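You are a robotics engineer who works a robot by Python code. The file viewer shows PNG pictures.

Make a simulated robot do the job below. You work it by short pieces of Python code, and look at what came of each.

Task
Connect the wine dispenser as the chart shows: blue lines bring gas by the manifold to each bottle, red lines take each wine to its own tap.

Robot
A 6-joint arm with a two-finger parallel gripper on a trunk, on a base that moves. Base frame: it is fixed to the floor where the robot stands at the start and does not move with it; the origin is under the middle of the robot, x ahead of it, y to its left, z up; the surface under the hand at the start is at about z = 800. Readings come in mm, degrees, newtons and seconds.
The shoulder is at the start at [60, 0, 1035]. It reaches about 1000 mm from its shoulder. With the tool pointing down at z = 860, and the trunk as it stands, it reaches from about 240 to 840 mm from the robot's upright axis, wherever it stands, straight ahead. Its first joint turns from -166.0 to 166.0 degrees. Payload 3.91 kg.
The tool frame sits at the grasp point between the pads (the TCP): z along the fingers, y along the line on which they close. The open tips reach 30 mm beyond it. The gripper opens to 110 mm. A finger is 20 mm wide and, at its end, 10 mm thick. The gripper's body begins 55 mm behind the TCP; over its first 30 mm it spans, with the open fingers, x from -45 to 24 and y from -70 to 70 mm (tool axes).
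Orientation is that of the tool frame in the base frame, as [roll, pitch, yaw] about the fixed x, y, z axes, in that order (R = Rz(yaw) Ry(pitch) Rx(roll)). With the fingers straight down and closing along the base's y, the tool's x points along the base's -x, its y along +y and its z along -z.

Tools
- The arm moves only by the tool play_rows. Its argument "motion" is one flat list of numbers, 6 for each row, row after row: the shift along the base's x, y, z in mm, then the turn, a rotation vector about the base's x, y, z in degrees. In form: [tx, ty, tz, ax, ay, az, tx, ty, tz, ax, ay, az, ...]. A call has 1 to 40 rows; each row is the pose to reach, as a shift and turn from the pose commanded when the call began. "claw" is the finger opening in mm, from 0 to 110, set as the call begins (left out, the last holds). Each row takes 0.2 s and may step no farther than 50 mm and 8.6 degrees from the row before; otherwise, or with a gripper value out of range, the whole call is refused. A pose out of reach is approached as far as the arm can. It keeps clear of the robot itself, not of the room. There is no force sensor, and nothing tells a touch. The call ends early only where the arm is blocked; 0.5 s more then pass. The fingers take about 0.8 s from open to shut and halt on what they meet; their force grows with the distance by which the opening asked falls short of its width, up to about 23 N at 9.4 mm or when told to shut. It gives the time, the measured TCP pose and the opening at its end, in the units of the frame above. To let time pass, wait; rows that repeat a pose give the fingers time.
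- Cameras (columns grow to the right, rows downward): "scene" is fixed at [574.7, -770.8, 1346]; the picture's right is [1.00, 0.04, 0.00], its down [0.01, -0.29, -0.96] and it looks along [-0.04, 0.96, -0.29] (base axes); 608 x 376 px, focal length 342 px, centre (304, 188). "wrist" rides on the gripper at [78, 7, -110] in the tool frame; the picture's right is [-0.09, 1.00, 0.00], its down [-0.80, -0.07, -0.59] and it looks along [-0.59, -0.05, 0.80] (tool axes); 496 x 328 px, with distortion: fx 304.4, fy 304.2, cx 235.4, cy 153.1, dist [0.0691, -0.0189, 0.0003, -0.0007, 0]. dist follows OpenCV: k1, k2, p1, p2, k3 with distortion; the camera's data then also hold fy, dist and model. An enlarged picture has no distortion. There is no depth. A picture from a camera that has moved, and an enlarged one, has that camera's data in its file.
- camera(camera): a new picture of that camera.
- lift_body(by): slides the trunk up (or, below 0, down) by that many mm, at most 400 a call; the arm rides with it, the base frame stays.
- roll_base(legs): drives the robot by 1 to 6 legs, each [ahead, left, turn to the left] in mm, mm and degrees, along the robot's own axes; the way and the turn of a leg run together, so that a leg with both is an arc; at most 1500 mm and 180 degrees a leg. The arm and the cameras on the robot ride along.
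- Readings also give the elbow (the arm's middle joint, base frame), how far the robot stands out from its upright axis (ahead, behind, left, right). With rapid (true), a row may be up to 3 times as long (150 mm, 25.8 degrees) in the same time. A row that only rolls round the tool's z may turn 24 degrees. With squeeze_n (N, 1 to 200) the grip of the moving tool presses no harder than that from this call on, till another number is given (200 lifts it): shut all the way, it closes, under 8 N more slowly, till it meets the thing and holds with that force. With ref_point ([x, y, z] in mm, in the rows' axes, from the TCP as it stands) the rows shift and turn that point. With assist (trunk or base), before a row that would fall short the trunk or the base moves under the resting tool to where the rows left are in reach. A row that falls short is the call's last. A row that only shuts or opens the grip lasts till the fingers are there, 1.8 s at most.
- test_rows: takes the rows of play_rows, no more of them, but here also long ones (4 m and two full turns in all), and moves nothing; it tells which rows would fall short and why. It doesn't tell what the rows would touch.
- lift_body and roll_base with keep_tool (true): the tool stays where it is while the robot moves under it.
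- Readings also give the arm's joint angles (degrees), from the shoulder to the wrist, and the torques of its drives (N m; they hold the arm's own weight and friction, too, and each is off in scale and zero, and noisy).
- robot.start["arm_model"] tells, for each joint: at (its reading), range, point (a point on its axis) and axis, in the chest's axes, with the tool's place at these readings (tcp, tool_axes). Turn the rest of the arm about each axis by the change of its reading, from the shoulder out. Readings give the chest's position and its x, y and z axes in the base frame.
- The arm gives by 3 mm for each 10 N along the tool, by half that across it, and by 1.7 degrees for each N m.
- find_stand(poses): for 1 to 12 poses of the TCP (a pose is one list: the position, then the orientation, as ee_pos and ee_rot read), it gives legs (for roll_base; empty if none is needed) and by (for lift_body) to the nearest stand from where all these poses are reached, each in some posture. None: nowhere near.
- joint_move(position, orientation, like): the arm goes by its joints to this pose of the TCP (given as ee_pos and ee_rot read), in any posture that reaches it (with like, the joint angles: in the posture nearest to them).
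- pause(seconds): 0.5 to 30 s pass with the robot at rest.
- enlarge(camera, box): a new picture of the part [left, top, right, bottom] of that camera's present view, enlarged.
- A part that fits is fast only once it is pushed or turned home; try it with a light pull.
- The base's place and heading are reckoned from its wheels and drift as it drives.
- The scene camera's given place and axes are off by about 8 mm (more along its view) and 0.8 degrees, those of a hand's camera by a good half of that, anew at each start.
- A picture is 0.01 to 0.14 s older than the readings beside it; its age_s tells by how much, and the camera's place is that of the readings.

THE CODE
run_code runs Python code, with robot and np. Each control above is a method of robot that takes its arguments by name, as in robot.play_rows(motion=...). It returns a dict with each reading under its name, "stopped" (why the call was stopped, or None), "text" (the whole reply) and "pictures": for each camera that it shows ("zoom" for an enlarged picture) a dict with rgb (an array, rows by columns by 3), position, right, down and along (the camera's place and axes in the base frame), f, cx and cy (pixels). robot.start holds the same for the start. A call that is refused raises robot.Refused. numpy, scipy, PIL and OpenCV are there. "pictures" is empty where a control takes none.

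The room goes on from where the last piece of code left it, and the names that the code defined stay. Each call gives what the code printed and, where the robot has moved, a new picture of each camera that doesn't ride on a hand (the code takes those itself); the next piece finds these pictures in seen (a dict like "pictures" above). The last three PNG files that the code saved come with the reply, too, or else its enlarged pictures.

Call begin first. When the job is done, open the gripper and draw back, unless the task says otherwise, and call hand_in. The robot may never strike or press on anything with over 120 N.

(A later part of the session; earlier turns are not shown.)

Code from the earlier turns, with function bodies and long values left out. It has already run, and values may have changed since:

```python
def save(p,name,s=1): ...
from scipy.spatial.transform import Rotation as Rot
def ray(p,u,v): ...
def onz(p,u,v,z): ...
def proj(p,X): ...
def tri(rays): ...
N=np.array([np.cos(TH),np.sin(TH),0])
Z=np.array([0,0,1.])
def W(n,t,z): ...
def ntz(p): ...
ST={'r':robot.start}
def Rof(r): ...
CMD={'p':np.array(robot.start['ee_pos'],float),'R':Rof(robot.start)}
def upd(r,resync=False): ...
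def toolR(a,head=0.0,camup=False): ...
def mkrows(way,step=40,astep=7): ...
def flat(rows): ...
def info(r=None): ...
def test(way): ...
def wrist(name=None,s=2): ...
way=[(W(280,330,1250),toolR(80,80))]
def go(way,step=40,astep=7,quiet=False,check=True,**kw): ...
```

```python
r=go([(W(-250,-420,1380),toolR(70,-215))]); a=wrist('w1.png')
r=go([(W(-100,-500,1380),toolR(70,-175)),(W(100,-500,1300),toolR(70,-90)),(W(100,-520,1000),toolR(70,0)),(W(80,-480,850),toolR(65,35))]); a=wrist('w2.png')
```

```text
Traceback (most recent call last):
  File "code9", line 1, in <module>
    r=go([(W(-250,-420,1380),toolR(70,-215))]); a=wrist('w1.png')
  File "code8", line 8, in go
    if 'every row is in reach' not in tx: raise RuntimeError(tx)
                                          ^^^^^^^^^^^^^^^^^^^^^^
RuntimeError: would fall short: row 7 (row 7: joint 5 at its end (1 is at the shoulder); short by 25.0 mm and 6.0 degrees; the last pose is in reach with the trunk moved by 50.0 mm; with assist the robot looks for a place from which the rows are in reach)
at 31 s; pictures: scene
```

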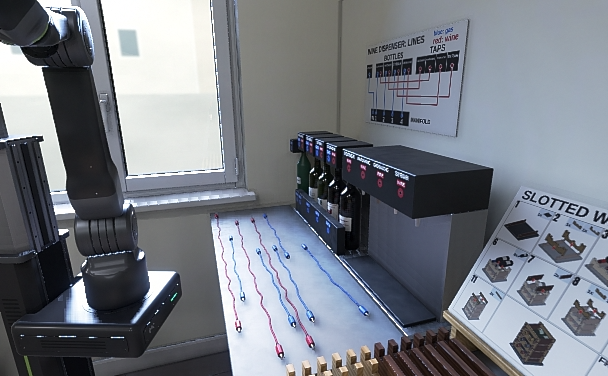

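```python
r=go([(W(-200,-460,1290),toolR(68,-215))]); a=wrist('w1.png')
r=go([(W(-100,-520,1300),toolR(70,-175)),(W(100,-560,1250),toolR(70,-90)),(W(130,-600,1000),toolR(70,0)),(W(130,-600,800),toolR(75,35))]); a=wrist('w2.png')
```

```text
t 32.7 ntz [-200.9 -456.4 1289.2] rot [179.8, 21.8, -15.3] gap 110.0 q [85.3, 27.3, 0.0, 52.1, -21.5, 106.8, 104.8] stop None
  err [-0.9  3.6 -0.8] [-0.3 -0.1 -0.2]
Traceback (most recent call last):
  File "code10", line 2, in <module>
    r=go([(W(-100,-520,1300),toolR(70,-175)),(W(100,-560,1250),toolR(70,-90)),(W(130,-600,1000),toolR(70,0)),(W(130,-600,800),toolR(75,35))]); a=wrist('w2.png')
  File "code8", line 8, in go
    if 'every row is in reach' not in tx: raise RuntimeError(tx)
                                          ^^^^^^^^^^^^^^^^^^^^^^
RuntimeError: would fall short: row 27, 28, 29, 30, 31, 32, 33, 34, 35, 36, 37, 38 (row 27: joint 6 at its end (1 is at the shoulder); short by 8.0 mm and 146.0 degrees; another posture of the arm reaches the last pose; with assist the robot looks for a place from which the rows are in reach)
at 33 s; pictures: scene, w1.png
```

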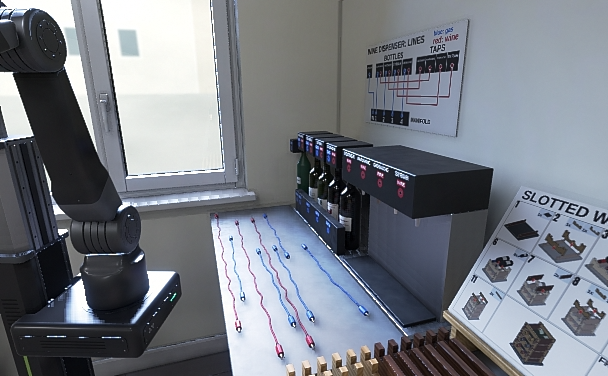

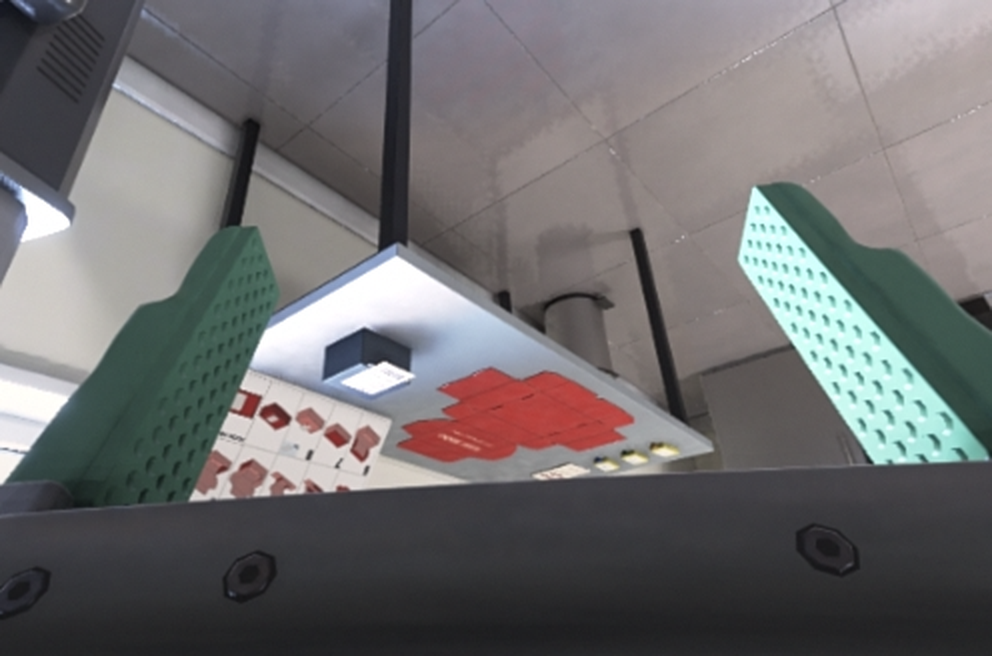

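```python
r=go([(W(-100,-520,1300),toolR(70,-175)),(W(100,-560,1250),toolR(70,-90))])
r=go([(W(120,-580,1000),toolR(70,0)),(W(100,-580,800),toolR(72,35))]); a=wrist('w1.png')
r=go([(W(100,-560,720),toolR(60,40))]); a=wrist('w2.png')
```

```text
t 37.1 ntz [  98.5 -559.5 1249.5] rot [-180.0, 19.6, 109.7] gap 110.0 q [56.9, 20.4, 0.0, 64.4, -4.6, 76.1, 13.7] stop None
  err [-1.5  0.5 -0.5] [ 0.4 -0.  -0.3]
t 41.5 ntz [  99.7 -581.6  802.1] rot [-179.8, 17.9, -124.9] gap 110.0 q [64.9, 62.0, 0.0, 67.2, 17.8, 60.8, -129.9] stop None
  err [-0.3 -1.6  2.1] [-0.2 -0.   0. ]
t 43.1 ntz [  96.3 -560.9  719.9] rot [179.7, 30.0, -120.4] gap 110.0 q [68.0, 73.3, 0.0, 60.9, 25.2, 67.4, -142.0] stop None
  err [-3.7 -0.9 -0.1] [ 0.2  0.2 -0.2]
at 43 s; pictures: scene, w1.png, w2.png
```

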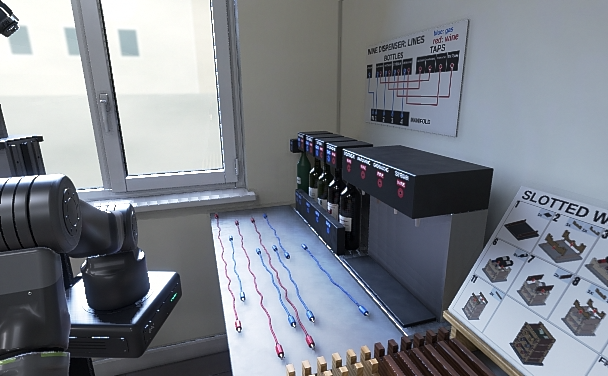

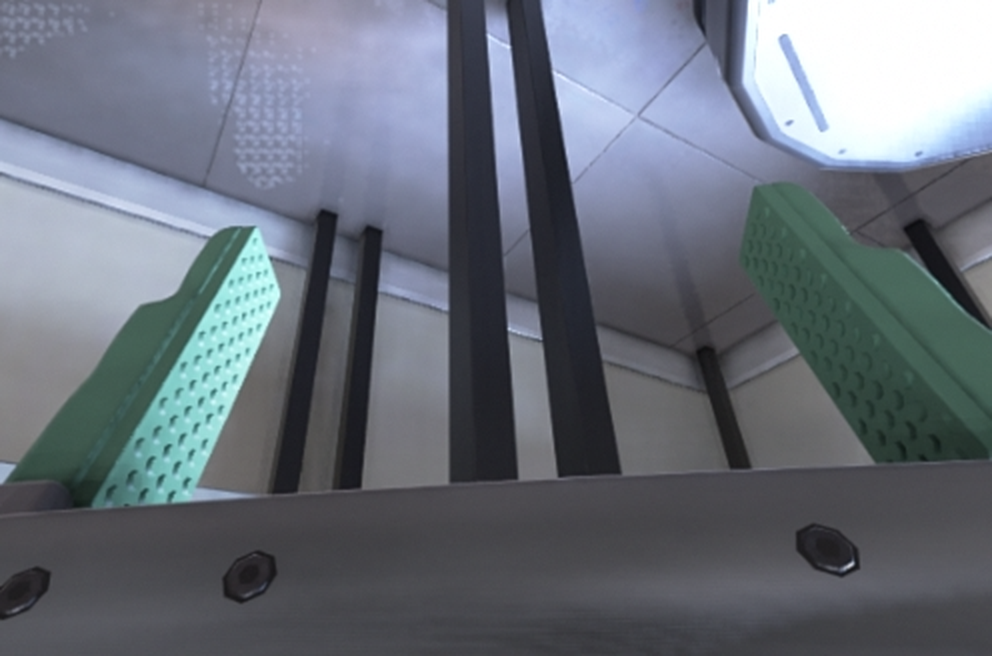

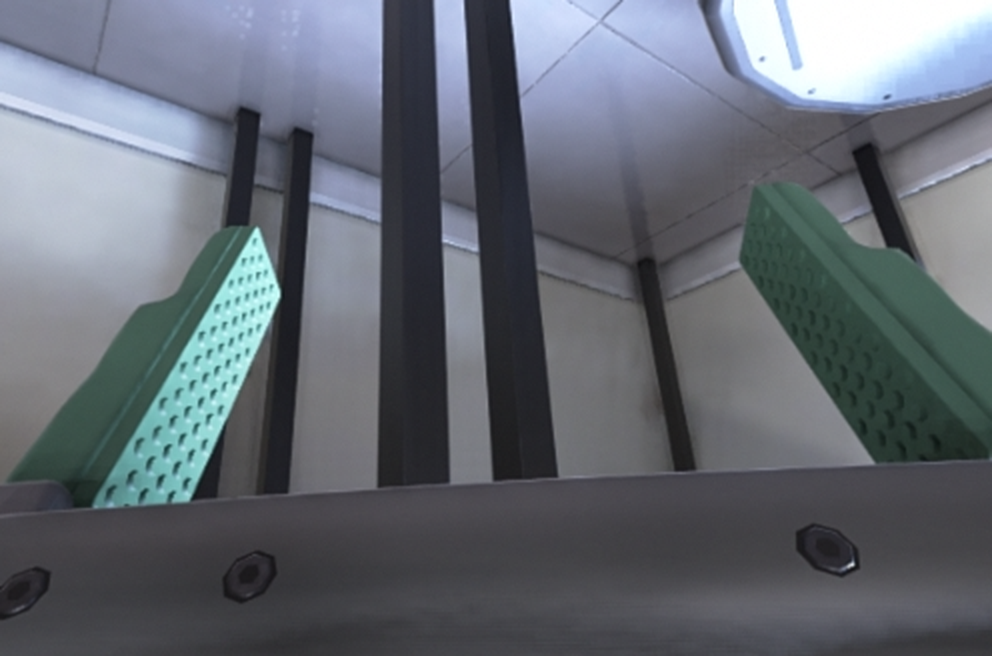

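```python
r=go([(W(100,-580,1000),toolR(70,20)),(W(200,-520,1220),toolR(70,0)),(W(480,-200,1220),toolR(62,0))])
V=[]
r=go((W(500,-200,1160),toolR(62,0))); V.append(wrist('w1.png'))
r=go((W(500,100,1160),toolR(62,0))); V.append(wrist('w2.png'))
r=go((W(500,380,1160),toolR(62,0))); V.append(wrist('w3.png'))
```

```text
t 49.3 ntz [ 479.7 -202.1 1219.1] rot [179.9, 27.9, -160.1] gap 110.0 q [-0.8, 8.0, 0.0, 82.7, 10.1, 63.1, -21.7] stop None
  err [-0.3 -2.1 -0.9] [ 0.1  0.1 -0.1]
t 50.3 ntz [ 502.4 -201.2 1159.4] rot [179.9, 27.9, -160.1] gap 110.0 q [-1.9, 12.5, 0.0, 87.8, 10.5, 53.5, -22.3] stop None
  err [ 2.4 -1.2 -0.6] [ 0.1  0.1 -0.1]
t 52.7 ntz [ 498.8  102.9 1161.7] rot [180.0, 27.9, -160.1] gap 110.0 q [-49.1, 9.6, 0.0, 95.8, -16.9, 51.0, 37.1] stop None
  err [-1.2  2.9  1.7] [ 0.   0.1 -0.1]
t 54.8 ntz [ 503.2  382.5 1156.4] rot [-180.0, 27.8, -160.1] gap 110.0 q [-75.4, 31.1, 0.0, 69.7, -25.2, 64.7, 63.5] stop None
  err [ 3.2  2.5 -3.6] [ 0.   0.2 -0.1]
at 55 s; pictures: scene, w1.png, w2.png, w3.png
```

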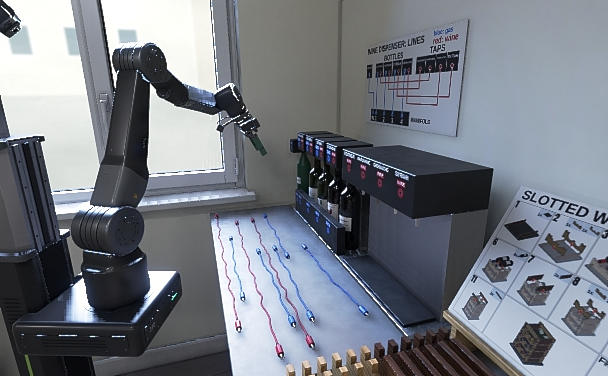

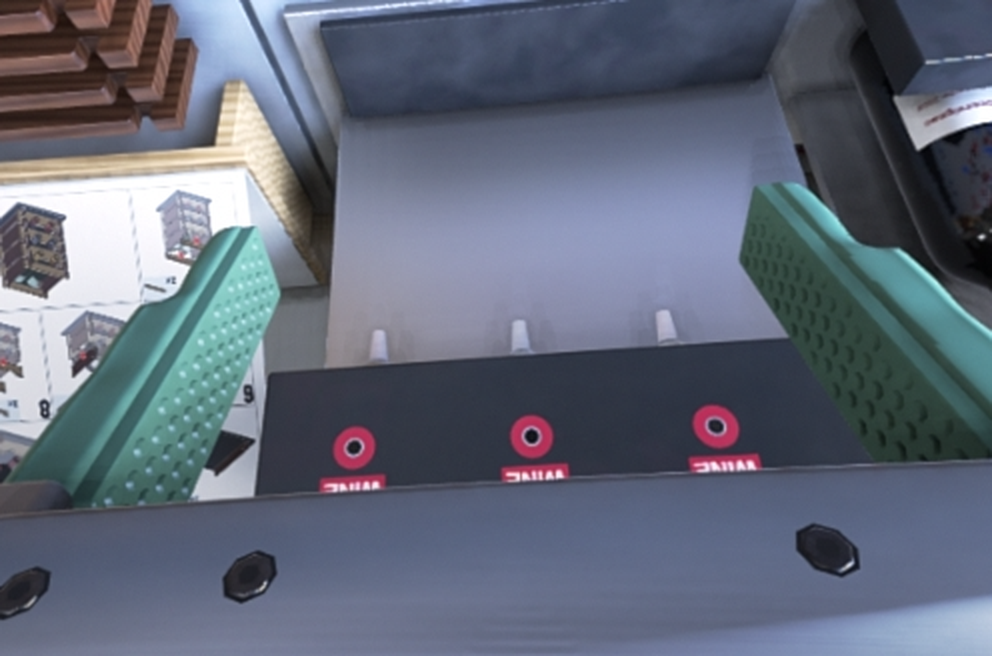

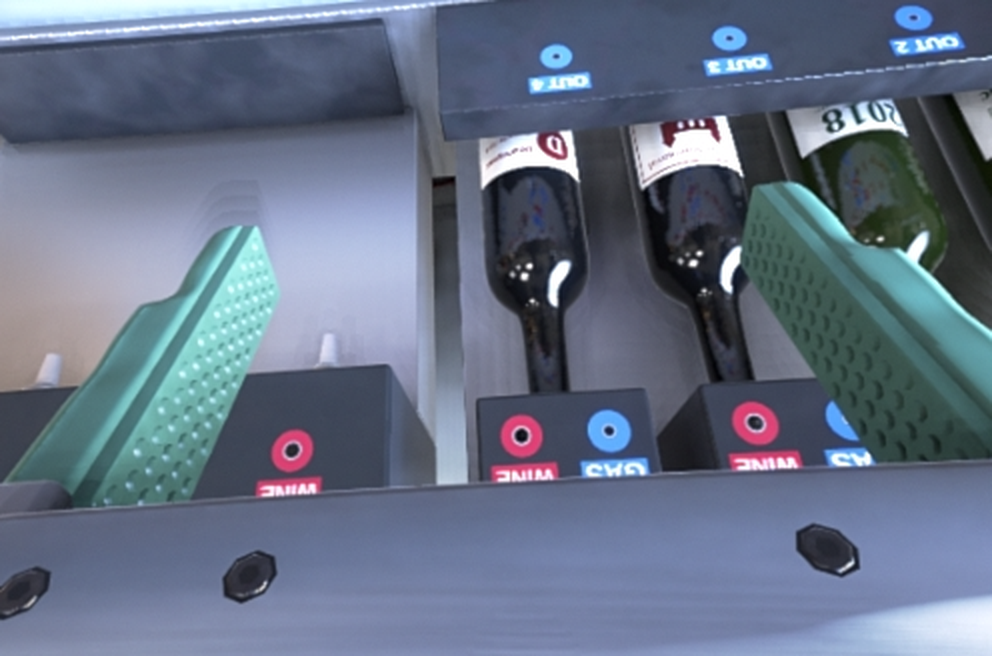

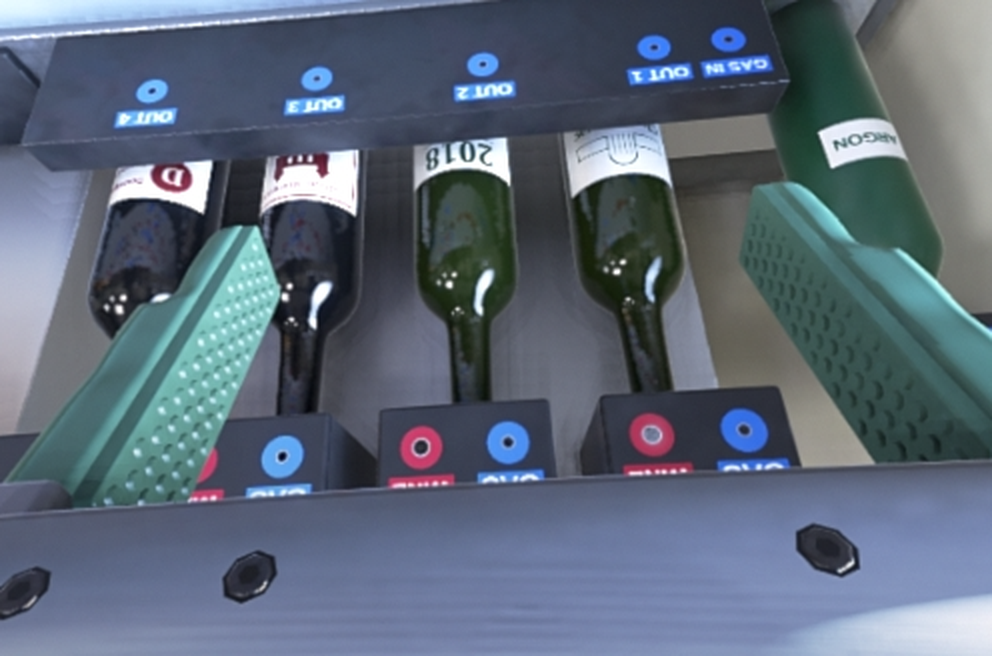

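```python
print(ntz(onz(V[1],222,90,800)))
r=go((W(560,60,1120),toolR(66,0))); a=wrist('w1.png')
print(proj(a,onz(V[1],222,90,800)))
u,v=proj(a,onz(V[1],222,90,800))
zz=robot.enlarge(camera='wrist',box=[int(u-45),int(max(0,v-30)),int(u+45),int(v+30)])['pictures']['zoom']; save(zz,'w2.png',2)
```

```text
[924.8  54.9 800. ]
t 57.6 ntz [ 561.9   63.  1118.4] rot [-180.0, 24.1, -160.4] gap 110.0 q [-39.7, 19.3, 0.0, 89.2, -10.6, 49.1, 25.4] stop None
  err [ 1.9  3.  -1.6] [-0.  -0.1 -0.4]
[241.6 101.6]
at 58 s; pictures: scene, w1.png, w2.png
```

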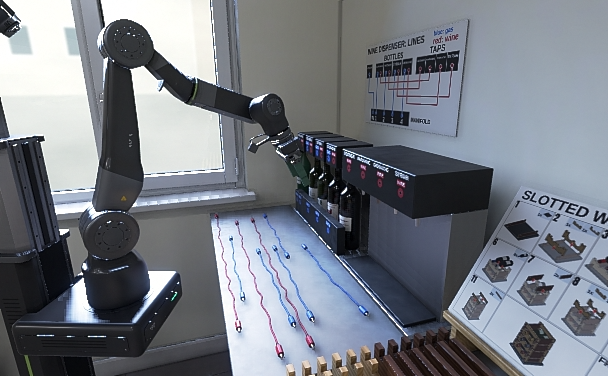

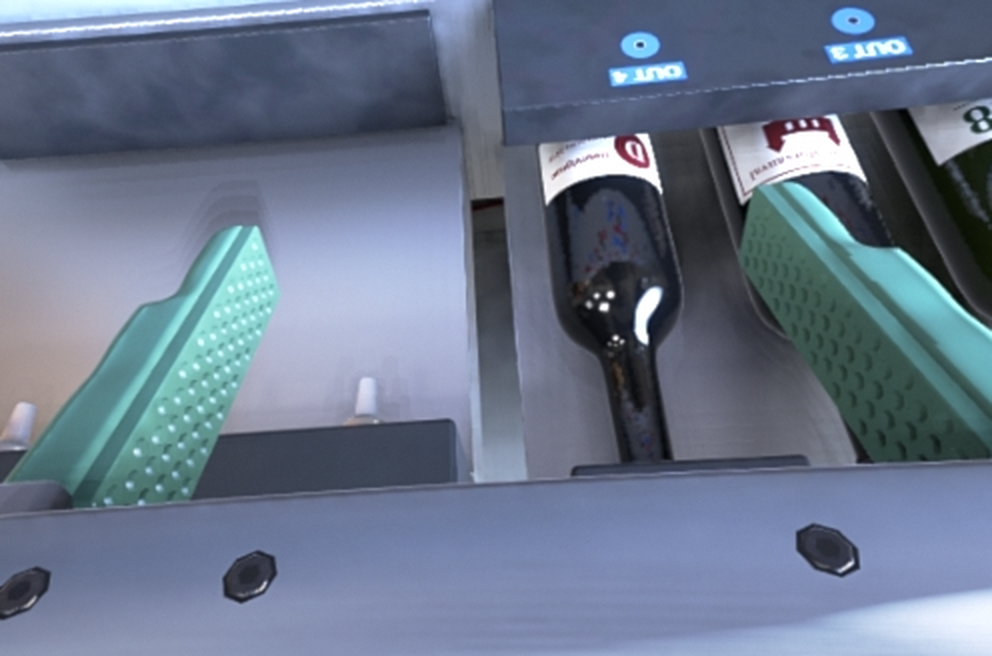

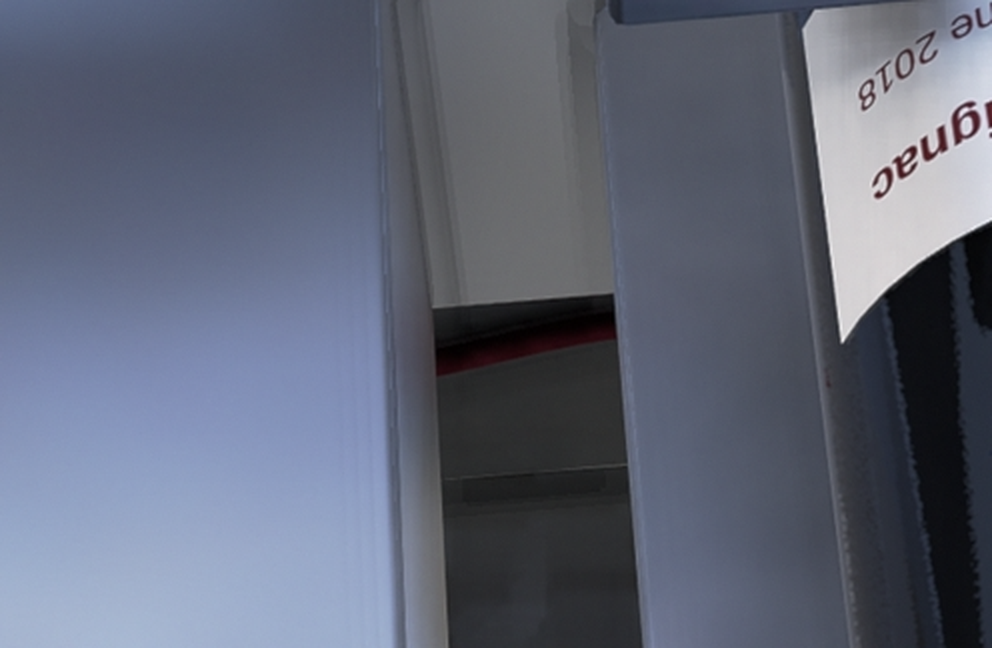

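```python
def onn(p,u,v,n):
    o,d=ray(p,u,v); return o+d*(n-o@N)/(d@N)
S=robot.camera(camera='scene')['pictures']['scene']
print('OUT4',tri([ray(V[1],556/2,56/2),ray(V[2],152/2,91/2),ray(a,640/2,45/2)]), ntz(tri([ray(V[1],556/2,56/2),ray(V[2],152/2,91/2),ray(a,640/2,45/2)])[0]))
print('OUT3',ntz(tri([ray(V[1],729/2,38/2),ray(V[2],317/2,78/2),ray(a,853/2,21/2)])[0]))
for nm,u,v in [('t4',354,447),('t3',531,436),('t2',716,426)]: print(nm,ntz(onn(V[0],u/2,v/2,700)))
for nm,u,v in [('t1',292,451),('w4',521,436),('g4',609,430),('w3',755,423)]: print(nm,ntz(onn(V[1],u/2,v/2,700)))
for nm,u,v in [('g3',282,456),('w2',421,447),('g2',508,442),('w1',652,434),('g1',744,430),('o1',654,47),('in',728,40)]: print(nm,ntz(onn(V[2],u/2,v/2,700)))
# tower corners in scene
c=onn(S,829/2,349/2,700); print('top front right',ntz(c))
print('top rear right',ntz(onz(S,986/2,337/2,c[2])),'top front left',ntz(onz(S,686/2,298/2,c[2])),'rear left',ntz(onz(S,798/2,290/2,c[2])))
print('head1 rear',ntz(onz(S,650/2,262/2,c[2])))
print('table back edge', ntz(onz(zz,530/2,472/2,800)),'base plate back',ntz(onz(zz,530/2,300/2,808)),'line',ntz(onz(zz,530/2,345/2,803)))
print('wall corner',ntz(onn(S,678/2,260/2,1020)))
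```

```text
OUT4 (array([595.7, 384.8, 884.6]), [0.8100326995097233, 0.6972106241156787, 0.32150911512703695]) [691.4 157.8 884.6]
OUT3 [691.6 273.5 884.6]
t4 [ 700. -278. 1144.]
t3 [ 700.  -184.3 1144. ]
t2 [ 700.   -90.1 1144. ]
t1 [ 700.    -8.3 1143.5]
w4 [ 700.   113.9 1143.5]
g4 [ 700.   159.8 1143. ]
w3 [ 700.   233.  1143.4]
g3 [ 700.   269.4 1144.5]
w2 [ 700.   342.9 1144.7]
g2 [ 700.   388.4 1144.9]
w1 [ 700.   461.9 1144.9]
g1 [ 700.   507.  1145.2]
o1 [700.  507.4 877.1]
in [700.  556.6 878.1]
top front right [ 700.  -340.4 1170.5]
top rear right [ 896.4 -347.5 1170.5] top front left [ 680.   -25.4 1170.5] rear left [ 871.9  -14.3 1170.5]
head1 rear [ 776.5  368.9 1170.5]
table back edge [969.1  57.3 800. ] base plate back [907.6  60.6 808. ] line [926.4  59.8 803. ]
wall corner [1020.   789.1 1115.5]
at 58 s; pictures: none, as the robot has not moved
```

```python
r=go([(W(520,60,1200),toolR(62,0)),(W(560,0,1420),toolR(40,0))]); A1=wrist('w1.png')
r=go([(W(580,-250,1380),toolR(50,0))]); A2=wrist('w2.png')
r=go([(W(560,300,1380),toolR(45,10))]); A3=wrist('w3.png')
```

```text
t 59.9 ntz [ 562.8    0.2 1423.1] rot [179.8, 49.6, -160.1] gap 110.0 q [-33.7, 5.7, 0.0, 64.4, -11.7, 61.6, 14.7] stop None
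  err [2.8 0.2 3.1] [0.1 0.4 0.1]
t 62.4 ntz [ 579.3 -247.6 1381. ] rot [179.8, 39.8, -160.5] gap 110.0 q [2.1, 18.6, 0.0, 48.3, 14.3, 75.9, -20.6] stop None
  err [-0.7  2.4  1. ] [ 0.2  0.2 -0.4]
t 66.4 ntz [ 559.5  301.4 1382.3] rot [179.9, 44.6, -150.2] gap 110.0 q [-66.6, 21.3, 0.0, 53.3, -26.8, 69.3, 38.3] stop None
  err [-0.5  1.4  2.3] [ 0.   0.4 -0.1]
at 66 s; pictures: scene, w1.png, w2.png, w3.png
```

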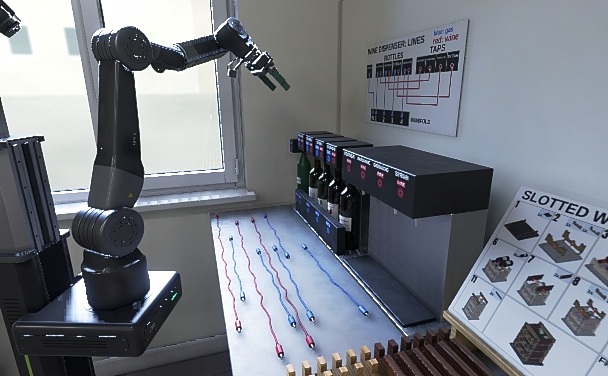

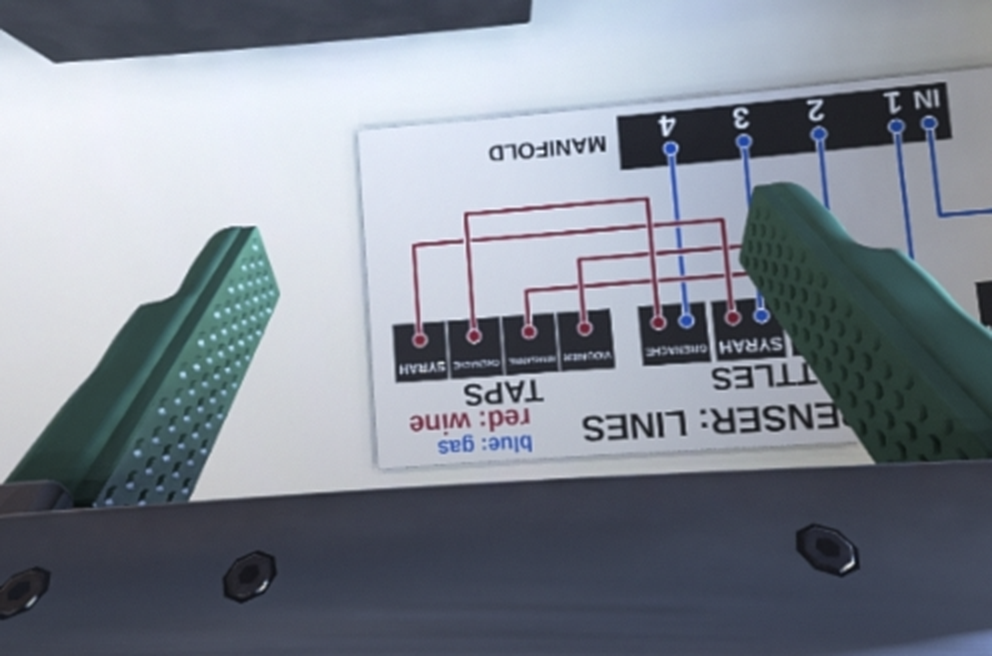

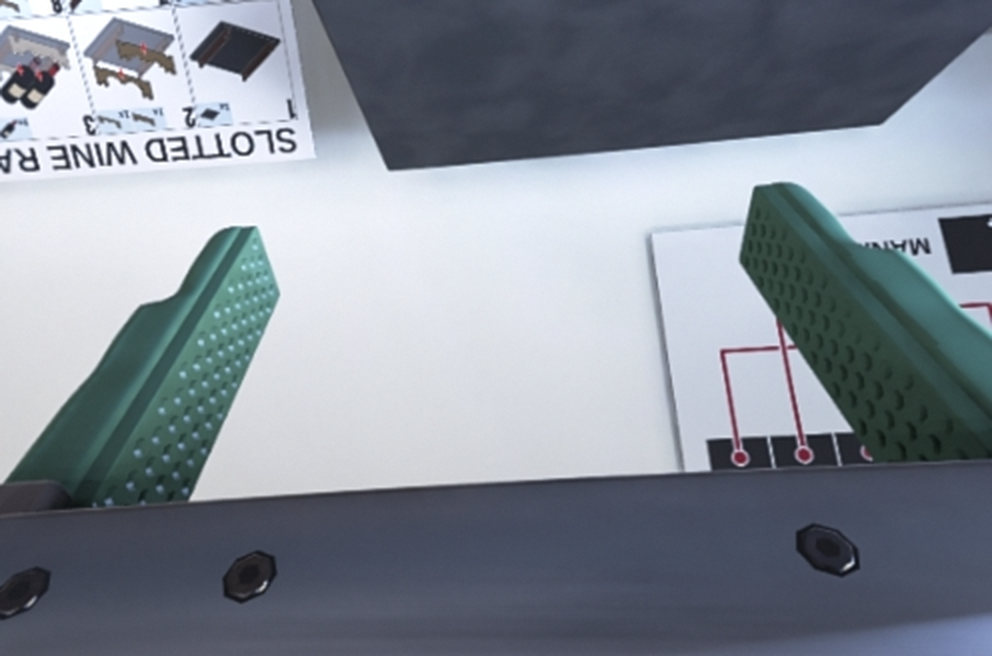

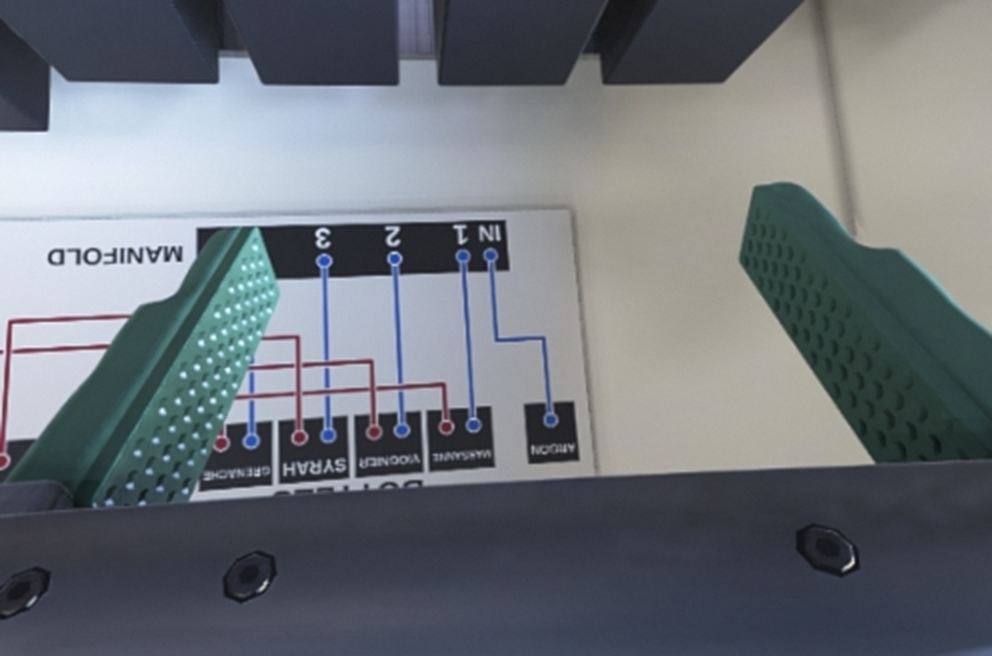

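```python
def tt(*obs):
    X,e=tri([ray(p,u/2,v/2) for p,u,v in obs]); return ntz(X),np.round(e,1)
print('chart corner',tt((A1,360,130),(A2,652,234)))
print('chart syrah',tt((A1,419,340),(A2,740,457)))
print('chart IN',tt((A1,929,124),(A3,490,256)))
print('tower rear right',tt((A1,56,63),(A2,388,170)))
print('tower rear left',tt((A1,529,22),(A2,882,124),(A3,48,130)))
for u,v in [(68,80),(218,82),(262,83),(398,85),(440,84),(565,84),(603,83),(724,81)]: print(ntz(onz(A3,u/2,v/2,1199)))
print('back panel top', ntz(onn(A3,418/2,58/2,860)))
print('wall corner',ntz(onn(A3,850/2,200/2,1020)))
print('board corner',tt((A2,314,157),(S,1043,372)))
```

```text
chart corner (array([ 959.9, -108. , 1234.2]), array([1.7, 1.7]))
chart syrah (array([ 955.7,  -67.2, 1424.9]), array([0.6, 0.6]))
chart IN (array([ 953.8,  367.2, 1276.8]), array([0., 0.]))
tower rear right (array([ 883.2, -323.1, 1191.8]), array([1., 1.]))
tower rear left (array([ 880.3,   43. , 1193. ]), array([0.9, 1.6, 0.8]))
[ 798.8   96.3 1199. ]
[ 798.2  180.6 1199. ]
[ 798.6  206.4 1199. ]
[ 799.8  290.7 1199. ]
[ 798.4  317.9 1199. ]
[ 799.   401.4 1199. ]
[ 798.2  427.2 1199. ]
[ 798.   511.5 1199. ]
back panel top [ 860.   307.7 1143.9]
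wall corner [1020.   769.5 1214.1]
board corner (array([ 931. , -397.2, 1145.1]), array([4.6, 4.6]))
at 66 s; pictures: none, as the robot has not moved
```

```python
r=go([(W(560,120,1330),toolR(54,0))])
r=robot.lift_body(by=88); upd(r,True); info(r)
p=W(560,120,1400)
R0=toolR(54,0)
def roll(R,deg): return R@Rot.from_euler('z',deg,degrees=True).as_matrix()
r=go([(p,R0)]); print(r['text'])
r=go([(p,roll(R0,-90))]); r=go([(p,roll(R0,-179.9))])
test([(W(860,120,1270),toolR(54,0,True))])
```

```text
t 67.9 ntz [ 562.4  119.3 1330. ] rot [179.9, 35.8, -160.1] gap 110.0 q [-48.6, 12.5, 0.0, 67.7, -17.5, 68.3, 30.6] stop None
  err [ 2.4 -0.7  0. ] [ 0.1  0.2 -0. ]
t 69.5 ntz [ 561.8  118.6 1418.2] rot [180.0, 35.8, -160.1] gap 110.0 q [-48.7, 12.6, 0.0, 67.7, -17.6, 68.3, 30.7] stop None
t 70.1 ntz [ 559.4  122.  1401. ] rot [180.0, 36.0, -160.2] gap 110.0 q [-48.9, 12.2, 0.0, 71.1, -18.2, 65.5, 31.9] stop None
  err [-0.6  2.   1. ] [ 0.   0.  -0.2]
clock: 70.1
ee_pos: [483.9, 306.0, 1401.0]
ee_rot: [180.0, 36.0, -160.2]
finger_gap: 110.0
joint angles: [-48.9, 12.2, 0.0, 71.1, -18.2, 65.5, 31.9]
joint torques: [-2.0, -13.05, 0.92, -11.13, -1.3, -0.45, 0.06]
elbow: [87.1, 30.2, 1552.1]
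joints allow a turn about the tool's z of: [140.0, -200.0]
trunk travel left (down, up): [-538.0, 2.0]
robot x, y, heading: [0.7, 2.1, -0.2]
stands out: [530.0, 280.0, 375.0, 280.0]
chest position: [-0.0, 0.7, 1123.2]
chest axes: [[1.0, 0.0, -0.0003], [0.0, 1.0, -0.0008], [0.0003, 0.0008, 1.0]]
t 73.1 ntz [ 560.1  120.7 1401. ] rot [-144.0, -0.2, -69.7] gap 110.0 q [-48.9, 12.2, 0.0, 71.1, -18.2, 65.4, -58.4] stop None
  err [0.1 0.7 1. ] [-0.2 -0.   0.3]
t 76.0 ntz [ 559.4  121.9 1399.8] rot [180.0, -35.7, 19.5] gap 110.0 q [-49.0, 12.3, 0.0, 70.9, -18.2, 65.7, -147.7] stop None
  err [-0.6  1.9 -0.2] [-0.1  0.3 -0.4]
every row is in reach
at 76 s; pictures: scene
```

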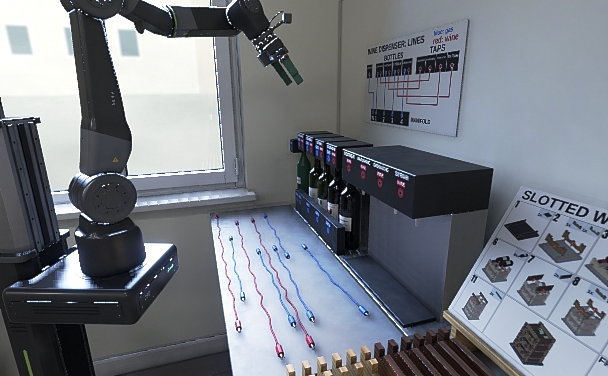

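```python
r=go([(W(780,120,1300),toolR(54,0,True))]); B0=wrist('w1.png')
r=go([(W(875,120,1270),toolR(54,0,True))],step=25); B1=wrist('w2.png'); print(ntz(B1['position']))
g=(255*(B1['rgb']/255.)**0.5).astype(np.uint8); save(g,'w3.png',2)
```

```text
t 77.9 ntz [ 780.6  120.4 1301.2] rot [179.9, -35.7, 19.5] gap 110.0 q [-39.0, 42.4, 0.0, 42.7, -12.7, 61.3, -157.8] stop None
  err [0.6 0.4 1.2] [-0.1  0.3 -0.6]
t 79.6 ntz [ 873.8  120.8 1269.4] rot [-180.0, -35.7, 19.6] gap 110.0 q [-36.6, 60.5, 0.0, 13.9, -10.3, 71.3, -162.7] stop None
  err [-1.2  0.8 -0.6] [ 0.   0.3 -0.4]
[ 874.5  114.1 1402.5]
at 80 s; pictures: scene, w1.png, w2.png, w3.png
```

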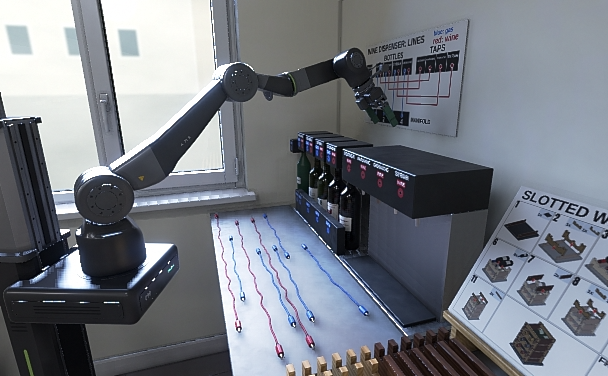

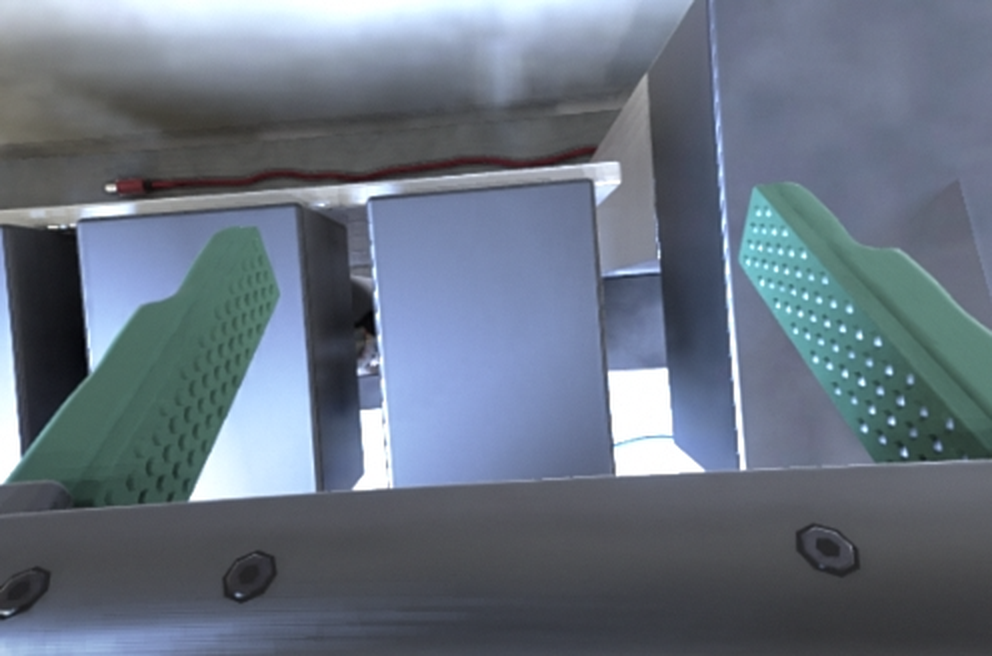

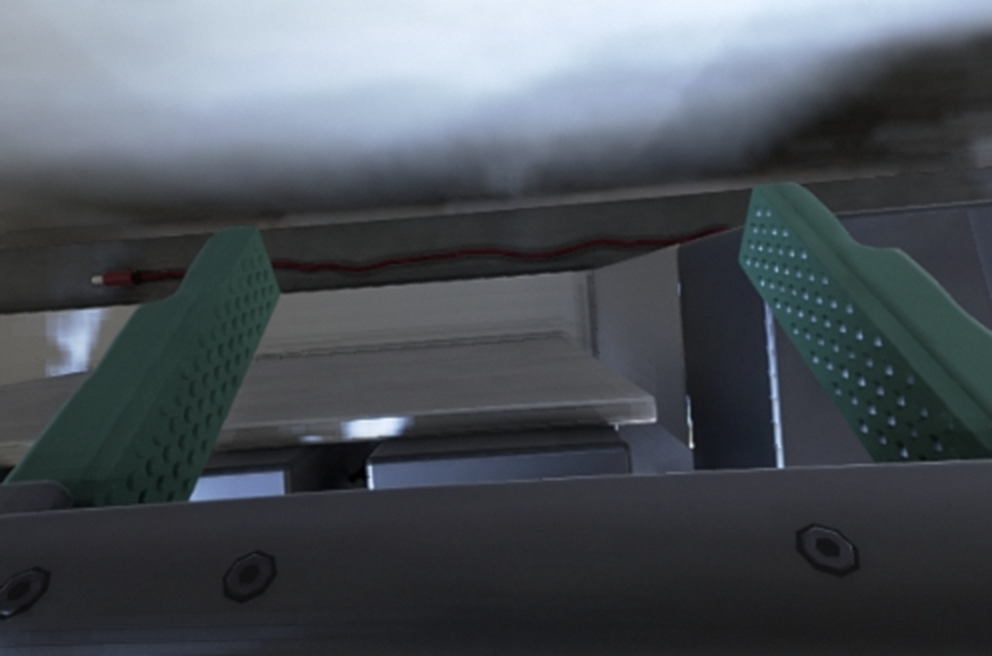

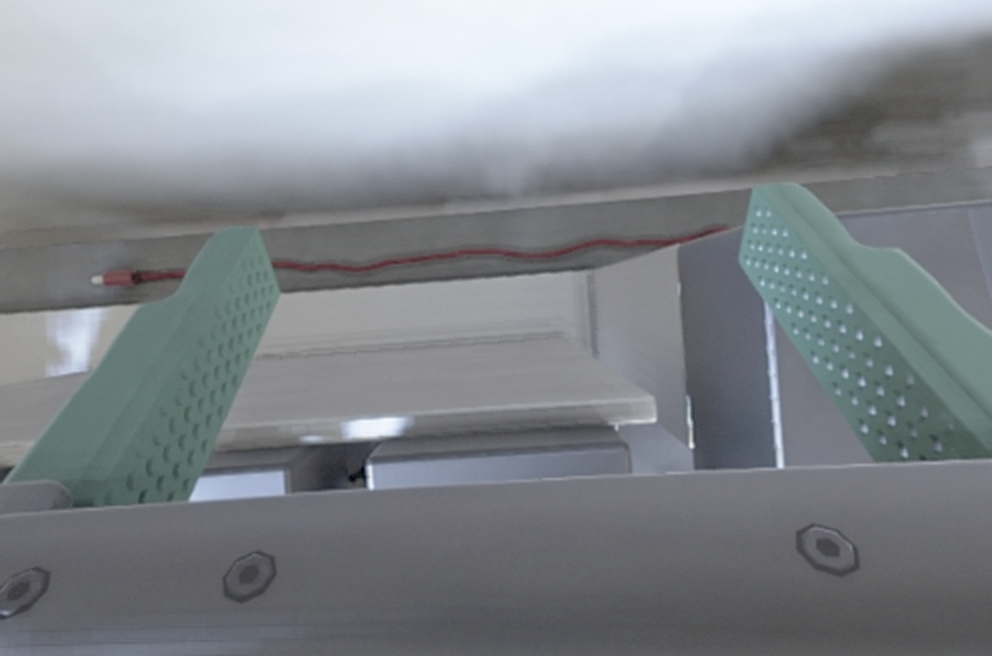

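```python
print('plug',tt((B0,131,186),(B1,119,278)), ntz(onz(B1,119/2,278/2,808)), ntz(onz(B0,131/2,186/2,808)))
print('panel top corner',tt((B0,620,161),(B1,655,396)), tt((B0,620,181),(B1,655,421)))
print('head4 rear',tt((B0,592,181),(B1,630,446)),tt((B0,368,199),(B1,368,465)))
for u,v in [(0,248),(300,227),(600,198),(900,174),(0,313),(300,292),(585,270)]: print((u,v),ntz(onz(B1,u/2,v/2,800 if v<260 else 808)))
for u,v in [(300,266),(350,268),(470,252),(530,255),(600,242),(720,231)]: print('line',ntz(onz(B1,u/2,v/2,803)))
for u,v in [(280,355),(560,335)]: print('panel foot',ntz(onz(B1,u/2,v/2,808)))
print(ntz(onz(B1,840/2,215/2,1192)))
print(robot.start['arm_model'])
```

```text
plug (array([920.1, 476.2, 829.7]), array([0., 0.])) [921.9 489.9 808. ] [925.1 489.3 808. ]
panel top corner (array([ 833.5,   60.5, 1173.2]), array([0.4, 0.4])) (array([ 824.7,   61.6, 1175.4]), array([0.5, 0.5]))
head4 rear (array([ 821.9,   76.1, 1198. ]), array([0.1, 0.1])) (array([ 822. ,  162.7, 1201.6]), array([0.3, 0.3]))
(0, 248) [961.2 609.6 800. ]
(300, 227) [959.2 310.1 800. ]
(600, 198) [962.8  12.5 800. ]
(900, 174) [ 959.2 -260.5  800. ]
(0, 313) [896.4 608.9 808. ]
(300, 292) [894.4 312.9 808. ]
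(585, 270) [893.9  33.  808. ]
line [920.3 312.4 803. ]
line [914.4 262.8 803. ]
line [920.7 142.7 803. ]
line [913.   84.3 803. ]
line [920.  16. 803.]
line [920.8 -96.8 803. ]
panel foot [833.8 337.7 808. ]
panel foot [833.   61.6 808. ]
[ 892.6    2.1 1192. ]
{'at': [-48.6, 40.03, 0.0, 73.81, 0.01, 66.14, 48.6], 'range': [[-164.0, 164.0], [-84.0, 118.0], [0.0, 0.0], [2.0, 152.0], [-164.0, 164.0], [-115.0, 115.0], [-172.0, 172.0]], 'point': [[59.3, -1.2, -179.8], [59.2, -1.4, 0.2], [113.9, 60.6, 99.1], [216.4, 176.8, 362.0], [272.8, 240.8, 269.8], [469.8, 365.8, 171.2], [469.9, 366.0, 101.2]], 'axis': [[0.0008, 0.0014, -1.0], [-0.7501, 0.6613, 0.0003], [0.0, 0.0, 0.0], [-0.7501, 0.6613, 0.0003], [0.6052, 0.6867, -0.4027], [-0.7501, 0.6614, 0.0005], [0.0009, 0.0018, -1.0]], 'slides': [False, False, False, False, False, False, False], 'tcp': [470.0, 366.2, -33.8], 'tool_axes': [[-1.0, 0.0, -0.0009], [0.0, 1.0, 0.0018], [0.0009, 0.0018, -1.0]]}
at 80 s; pictures: none, as the robot has not moved
```

```python
import datetime
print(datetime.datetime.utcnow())
p=W(560,120,1400)
r=go([(W(780,120,1310),None),(p,None)])
R1=CMD['R'].copy()
r=go([(p,roll(R1,90))]); r=go([(p,toolR(54,0))])
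r=go([(W(520,-150,1250),toolR(80,-45)),(W(420,-480,1250),toolR(90,-90))],claw=0)
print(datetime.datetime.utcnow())
C1=wrist('w1.png')
S=robot.camera(camera='scene')['pictures']['scene']; print(proj(S,CMD['p']))
```

```text
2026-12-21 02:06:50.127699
t 82.0 ntz [ 560.3  120.1 1403.1] rot [-180.0, -35.9, 19.7] gap 110.0 q [-48.8, 12.2, 0.0, 70.7, -18.3, 65.9, -148.0] stop None
  err [0.3 0.1 3.1] [ 0.   0.1 -0.3]
t 85.1 ntz [ 560.3  122.3 1400.1] rot [-143.9, 0.3, -70.3] gap 110.0 q [-49.0, 12.2, 0.0, 71.0, -18.2, 65.5, -57.7] stop None
  err [0.3 2.3 0.1] [ 0.3 -0.1 -0.3]
t 88.2 ntz [ 558.6  120.  1400.8] rot [179.6, 36.2, -160.1] gap 110.0 q [-48.9, 11.8, 0.0, 71.6, -18.1, 64.9, 31.9] stop None
  err [-1.4 -0.   0.8] [ 0.3 -0.2  0.1]
t 92.0 ntz [ 416.3 -480.6 1249.7] rot [179.9, -0.3, 109.7] gap 0.2 q [25.5, 36.8, 0.0, 51.8, 0.2, 91.5, 44.8] stop None
  err [-3.7 -0.6 -0.3] [ 0.3 -0.1 -0.3]
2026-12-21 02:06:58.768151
[306. 158.]
at 92 s; pictures: scene, w1.png
```

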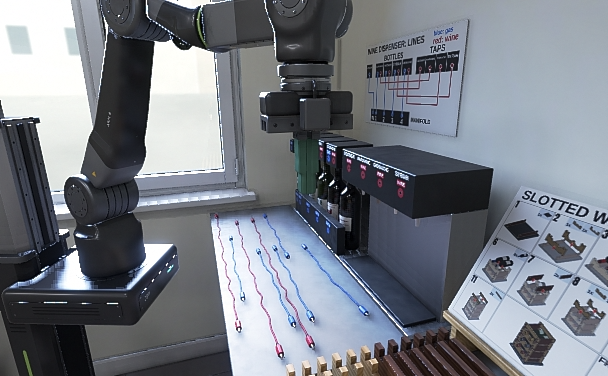

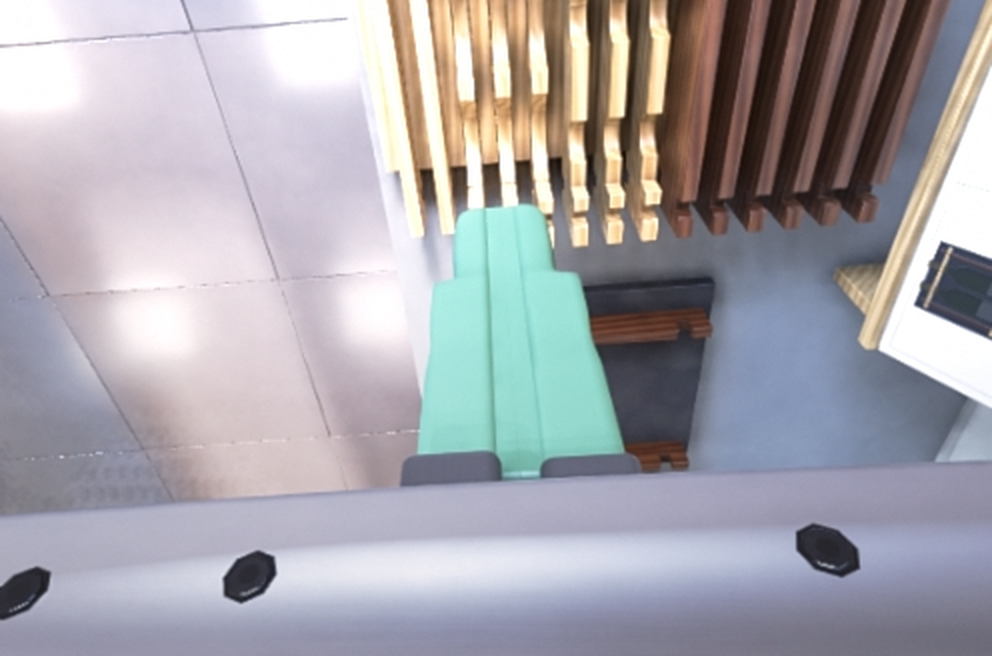

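```python
def zoomat(cam,X,h,name=None,s=2,pic=None):
    pic=pic or robot.camera(camera=cam)['pictures'][cam]
    u,v=proj(pic,X); Hh,Ww=pic['rgb'].shape[:2]; w=h*Ww/Hh
    u=min(max(u,w),Ww-w); v=min(max(v,h),Hh-h)
    z=robot.enlarge(camera=cam,box=[int(round(u-w)),int(round(v-h)),int(round(u+w)),int(round(v+h))])['pictures']['zoom']
    if name: save(z,name,s)
    return z
r=go([(W(440,-430,1130),toolR(90,-110))])
G1=zoomat('scene',CMD['p']+Z*110,95,'w1.png'); g1=ST['r']
r=go([(W(440,-430,1130),toolR(90,-20))])
G2=zoomat('scene',CMD['p']+Z*110,95,'w2.png'); g2=ST['r']
```

```text
t 93.9 ntz [ 437.2 -428.8 1129.4] rot [-179.8, 0.1, 89.9] gap 0.2 q [20.2, 38.1, 0.0, 69.5, -0.1, 72.5, 69.9] stop None
  err [-2.8  1.2 -0.6] [-0.   0.2 -0.1]
t 96.9 ntz [ 438.7 -428.5 1130.6] rot [179.9, 0.0, 179.7] gap 0.2 q [20.2, 38.1, 0.0, 69.2, 0.2, 72.7, -20.0] stop None
  err [-1.3  1.5  0.6] [ 0.1 -0.  -0.3]
at 97 s; pictures: scene, w1.png, w2.png
```

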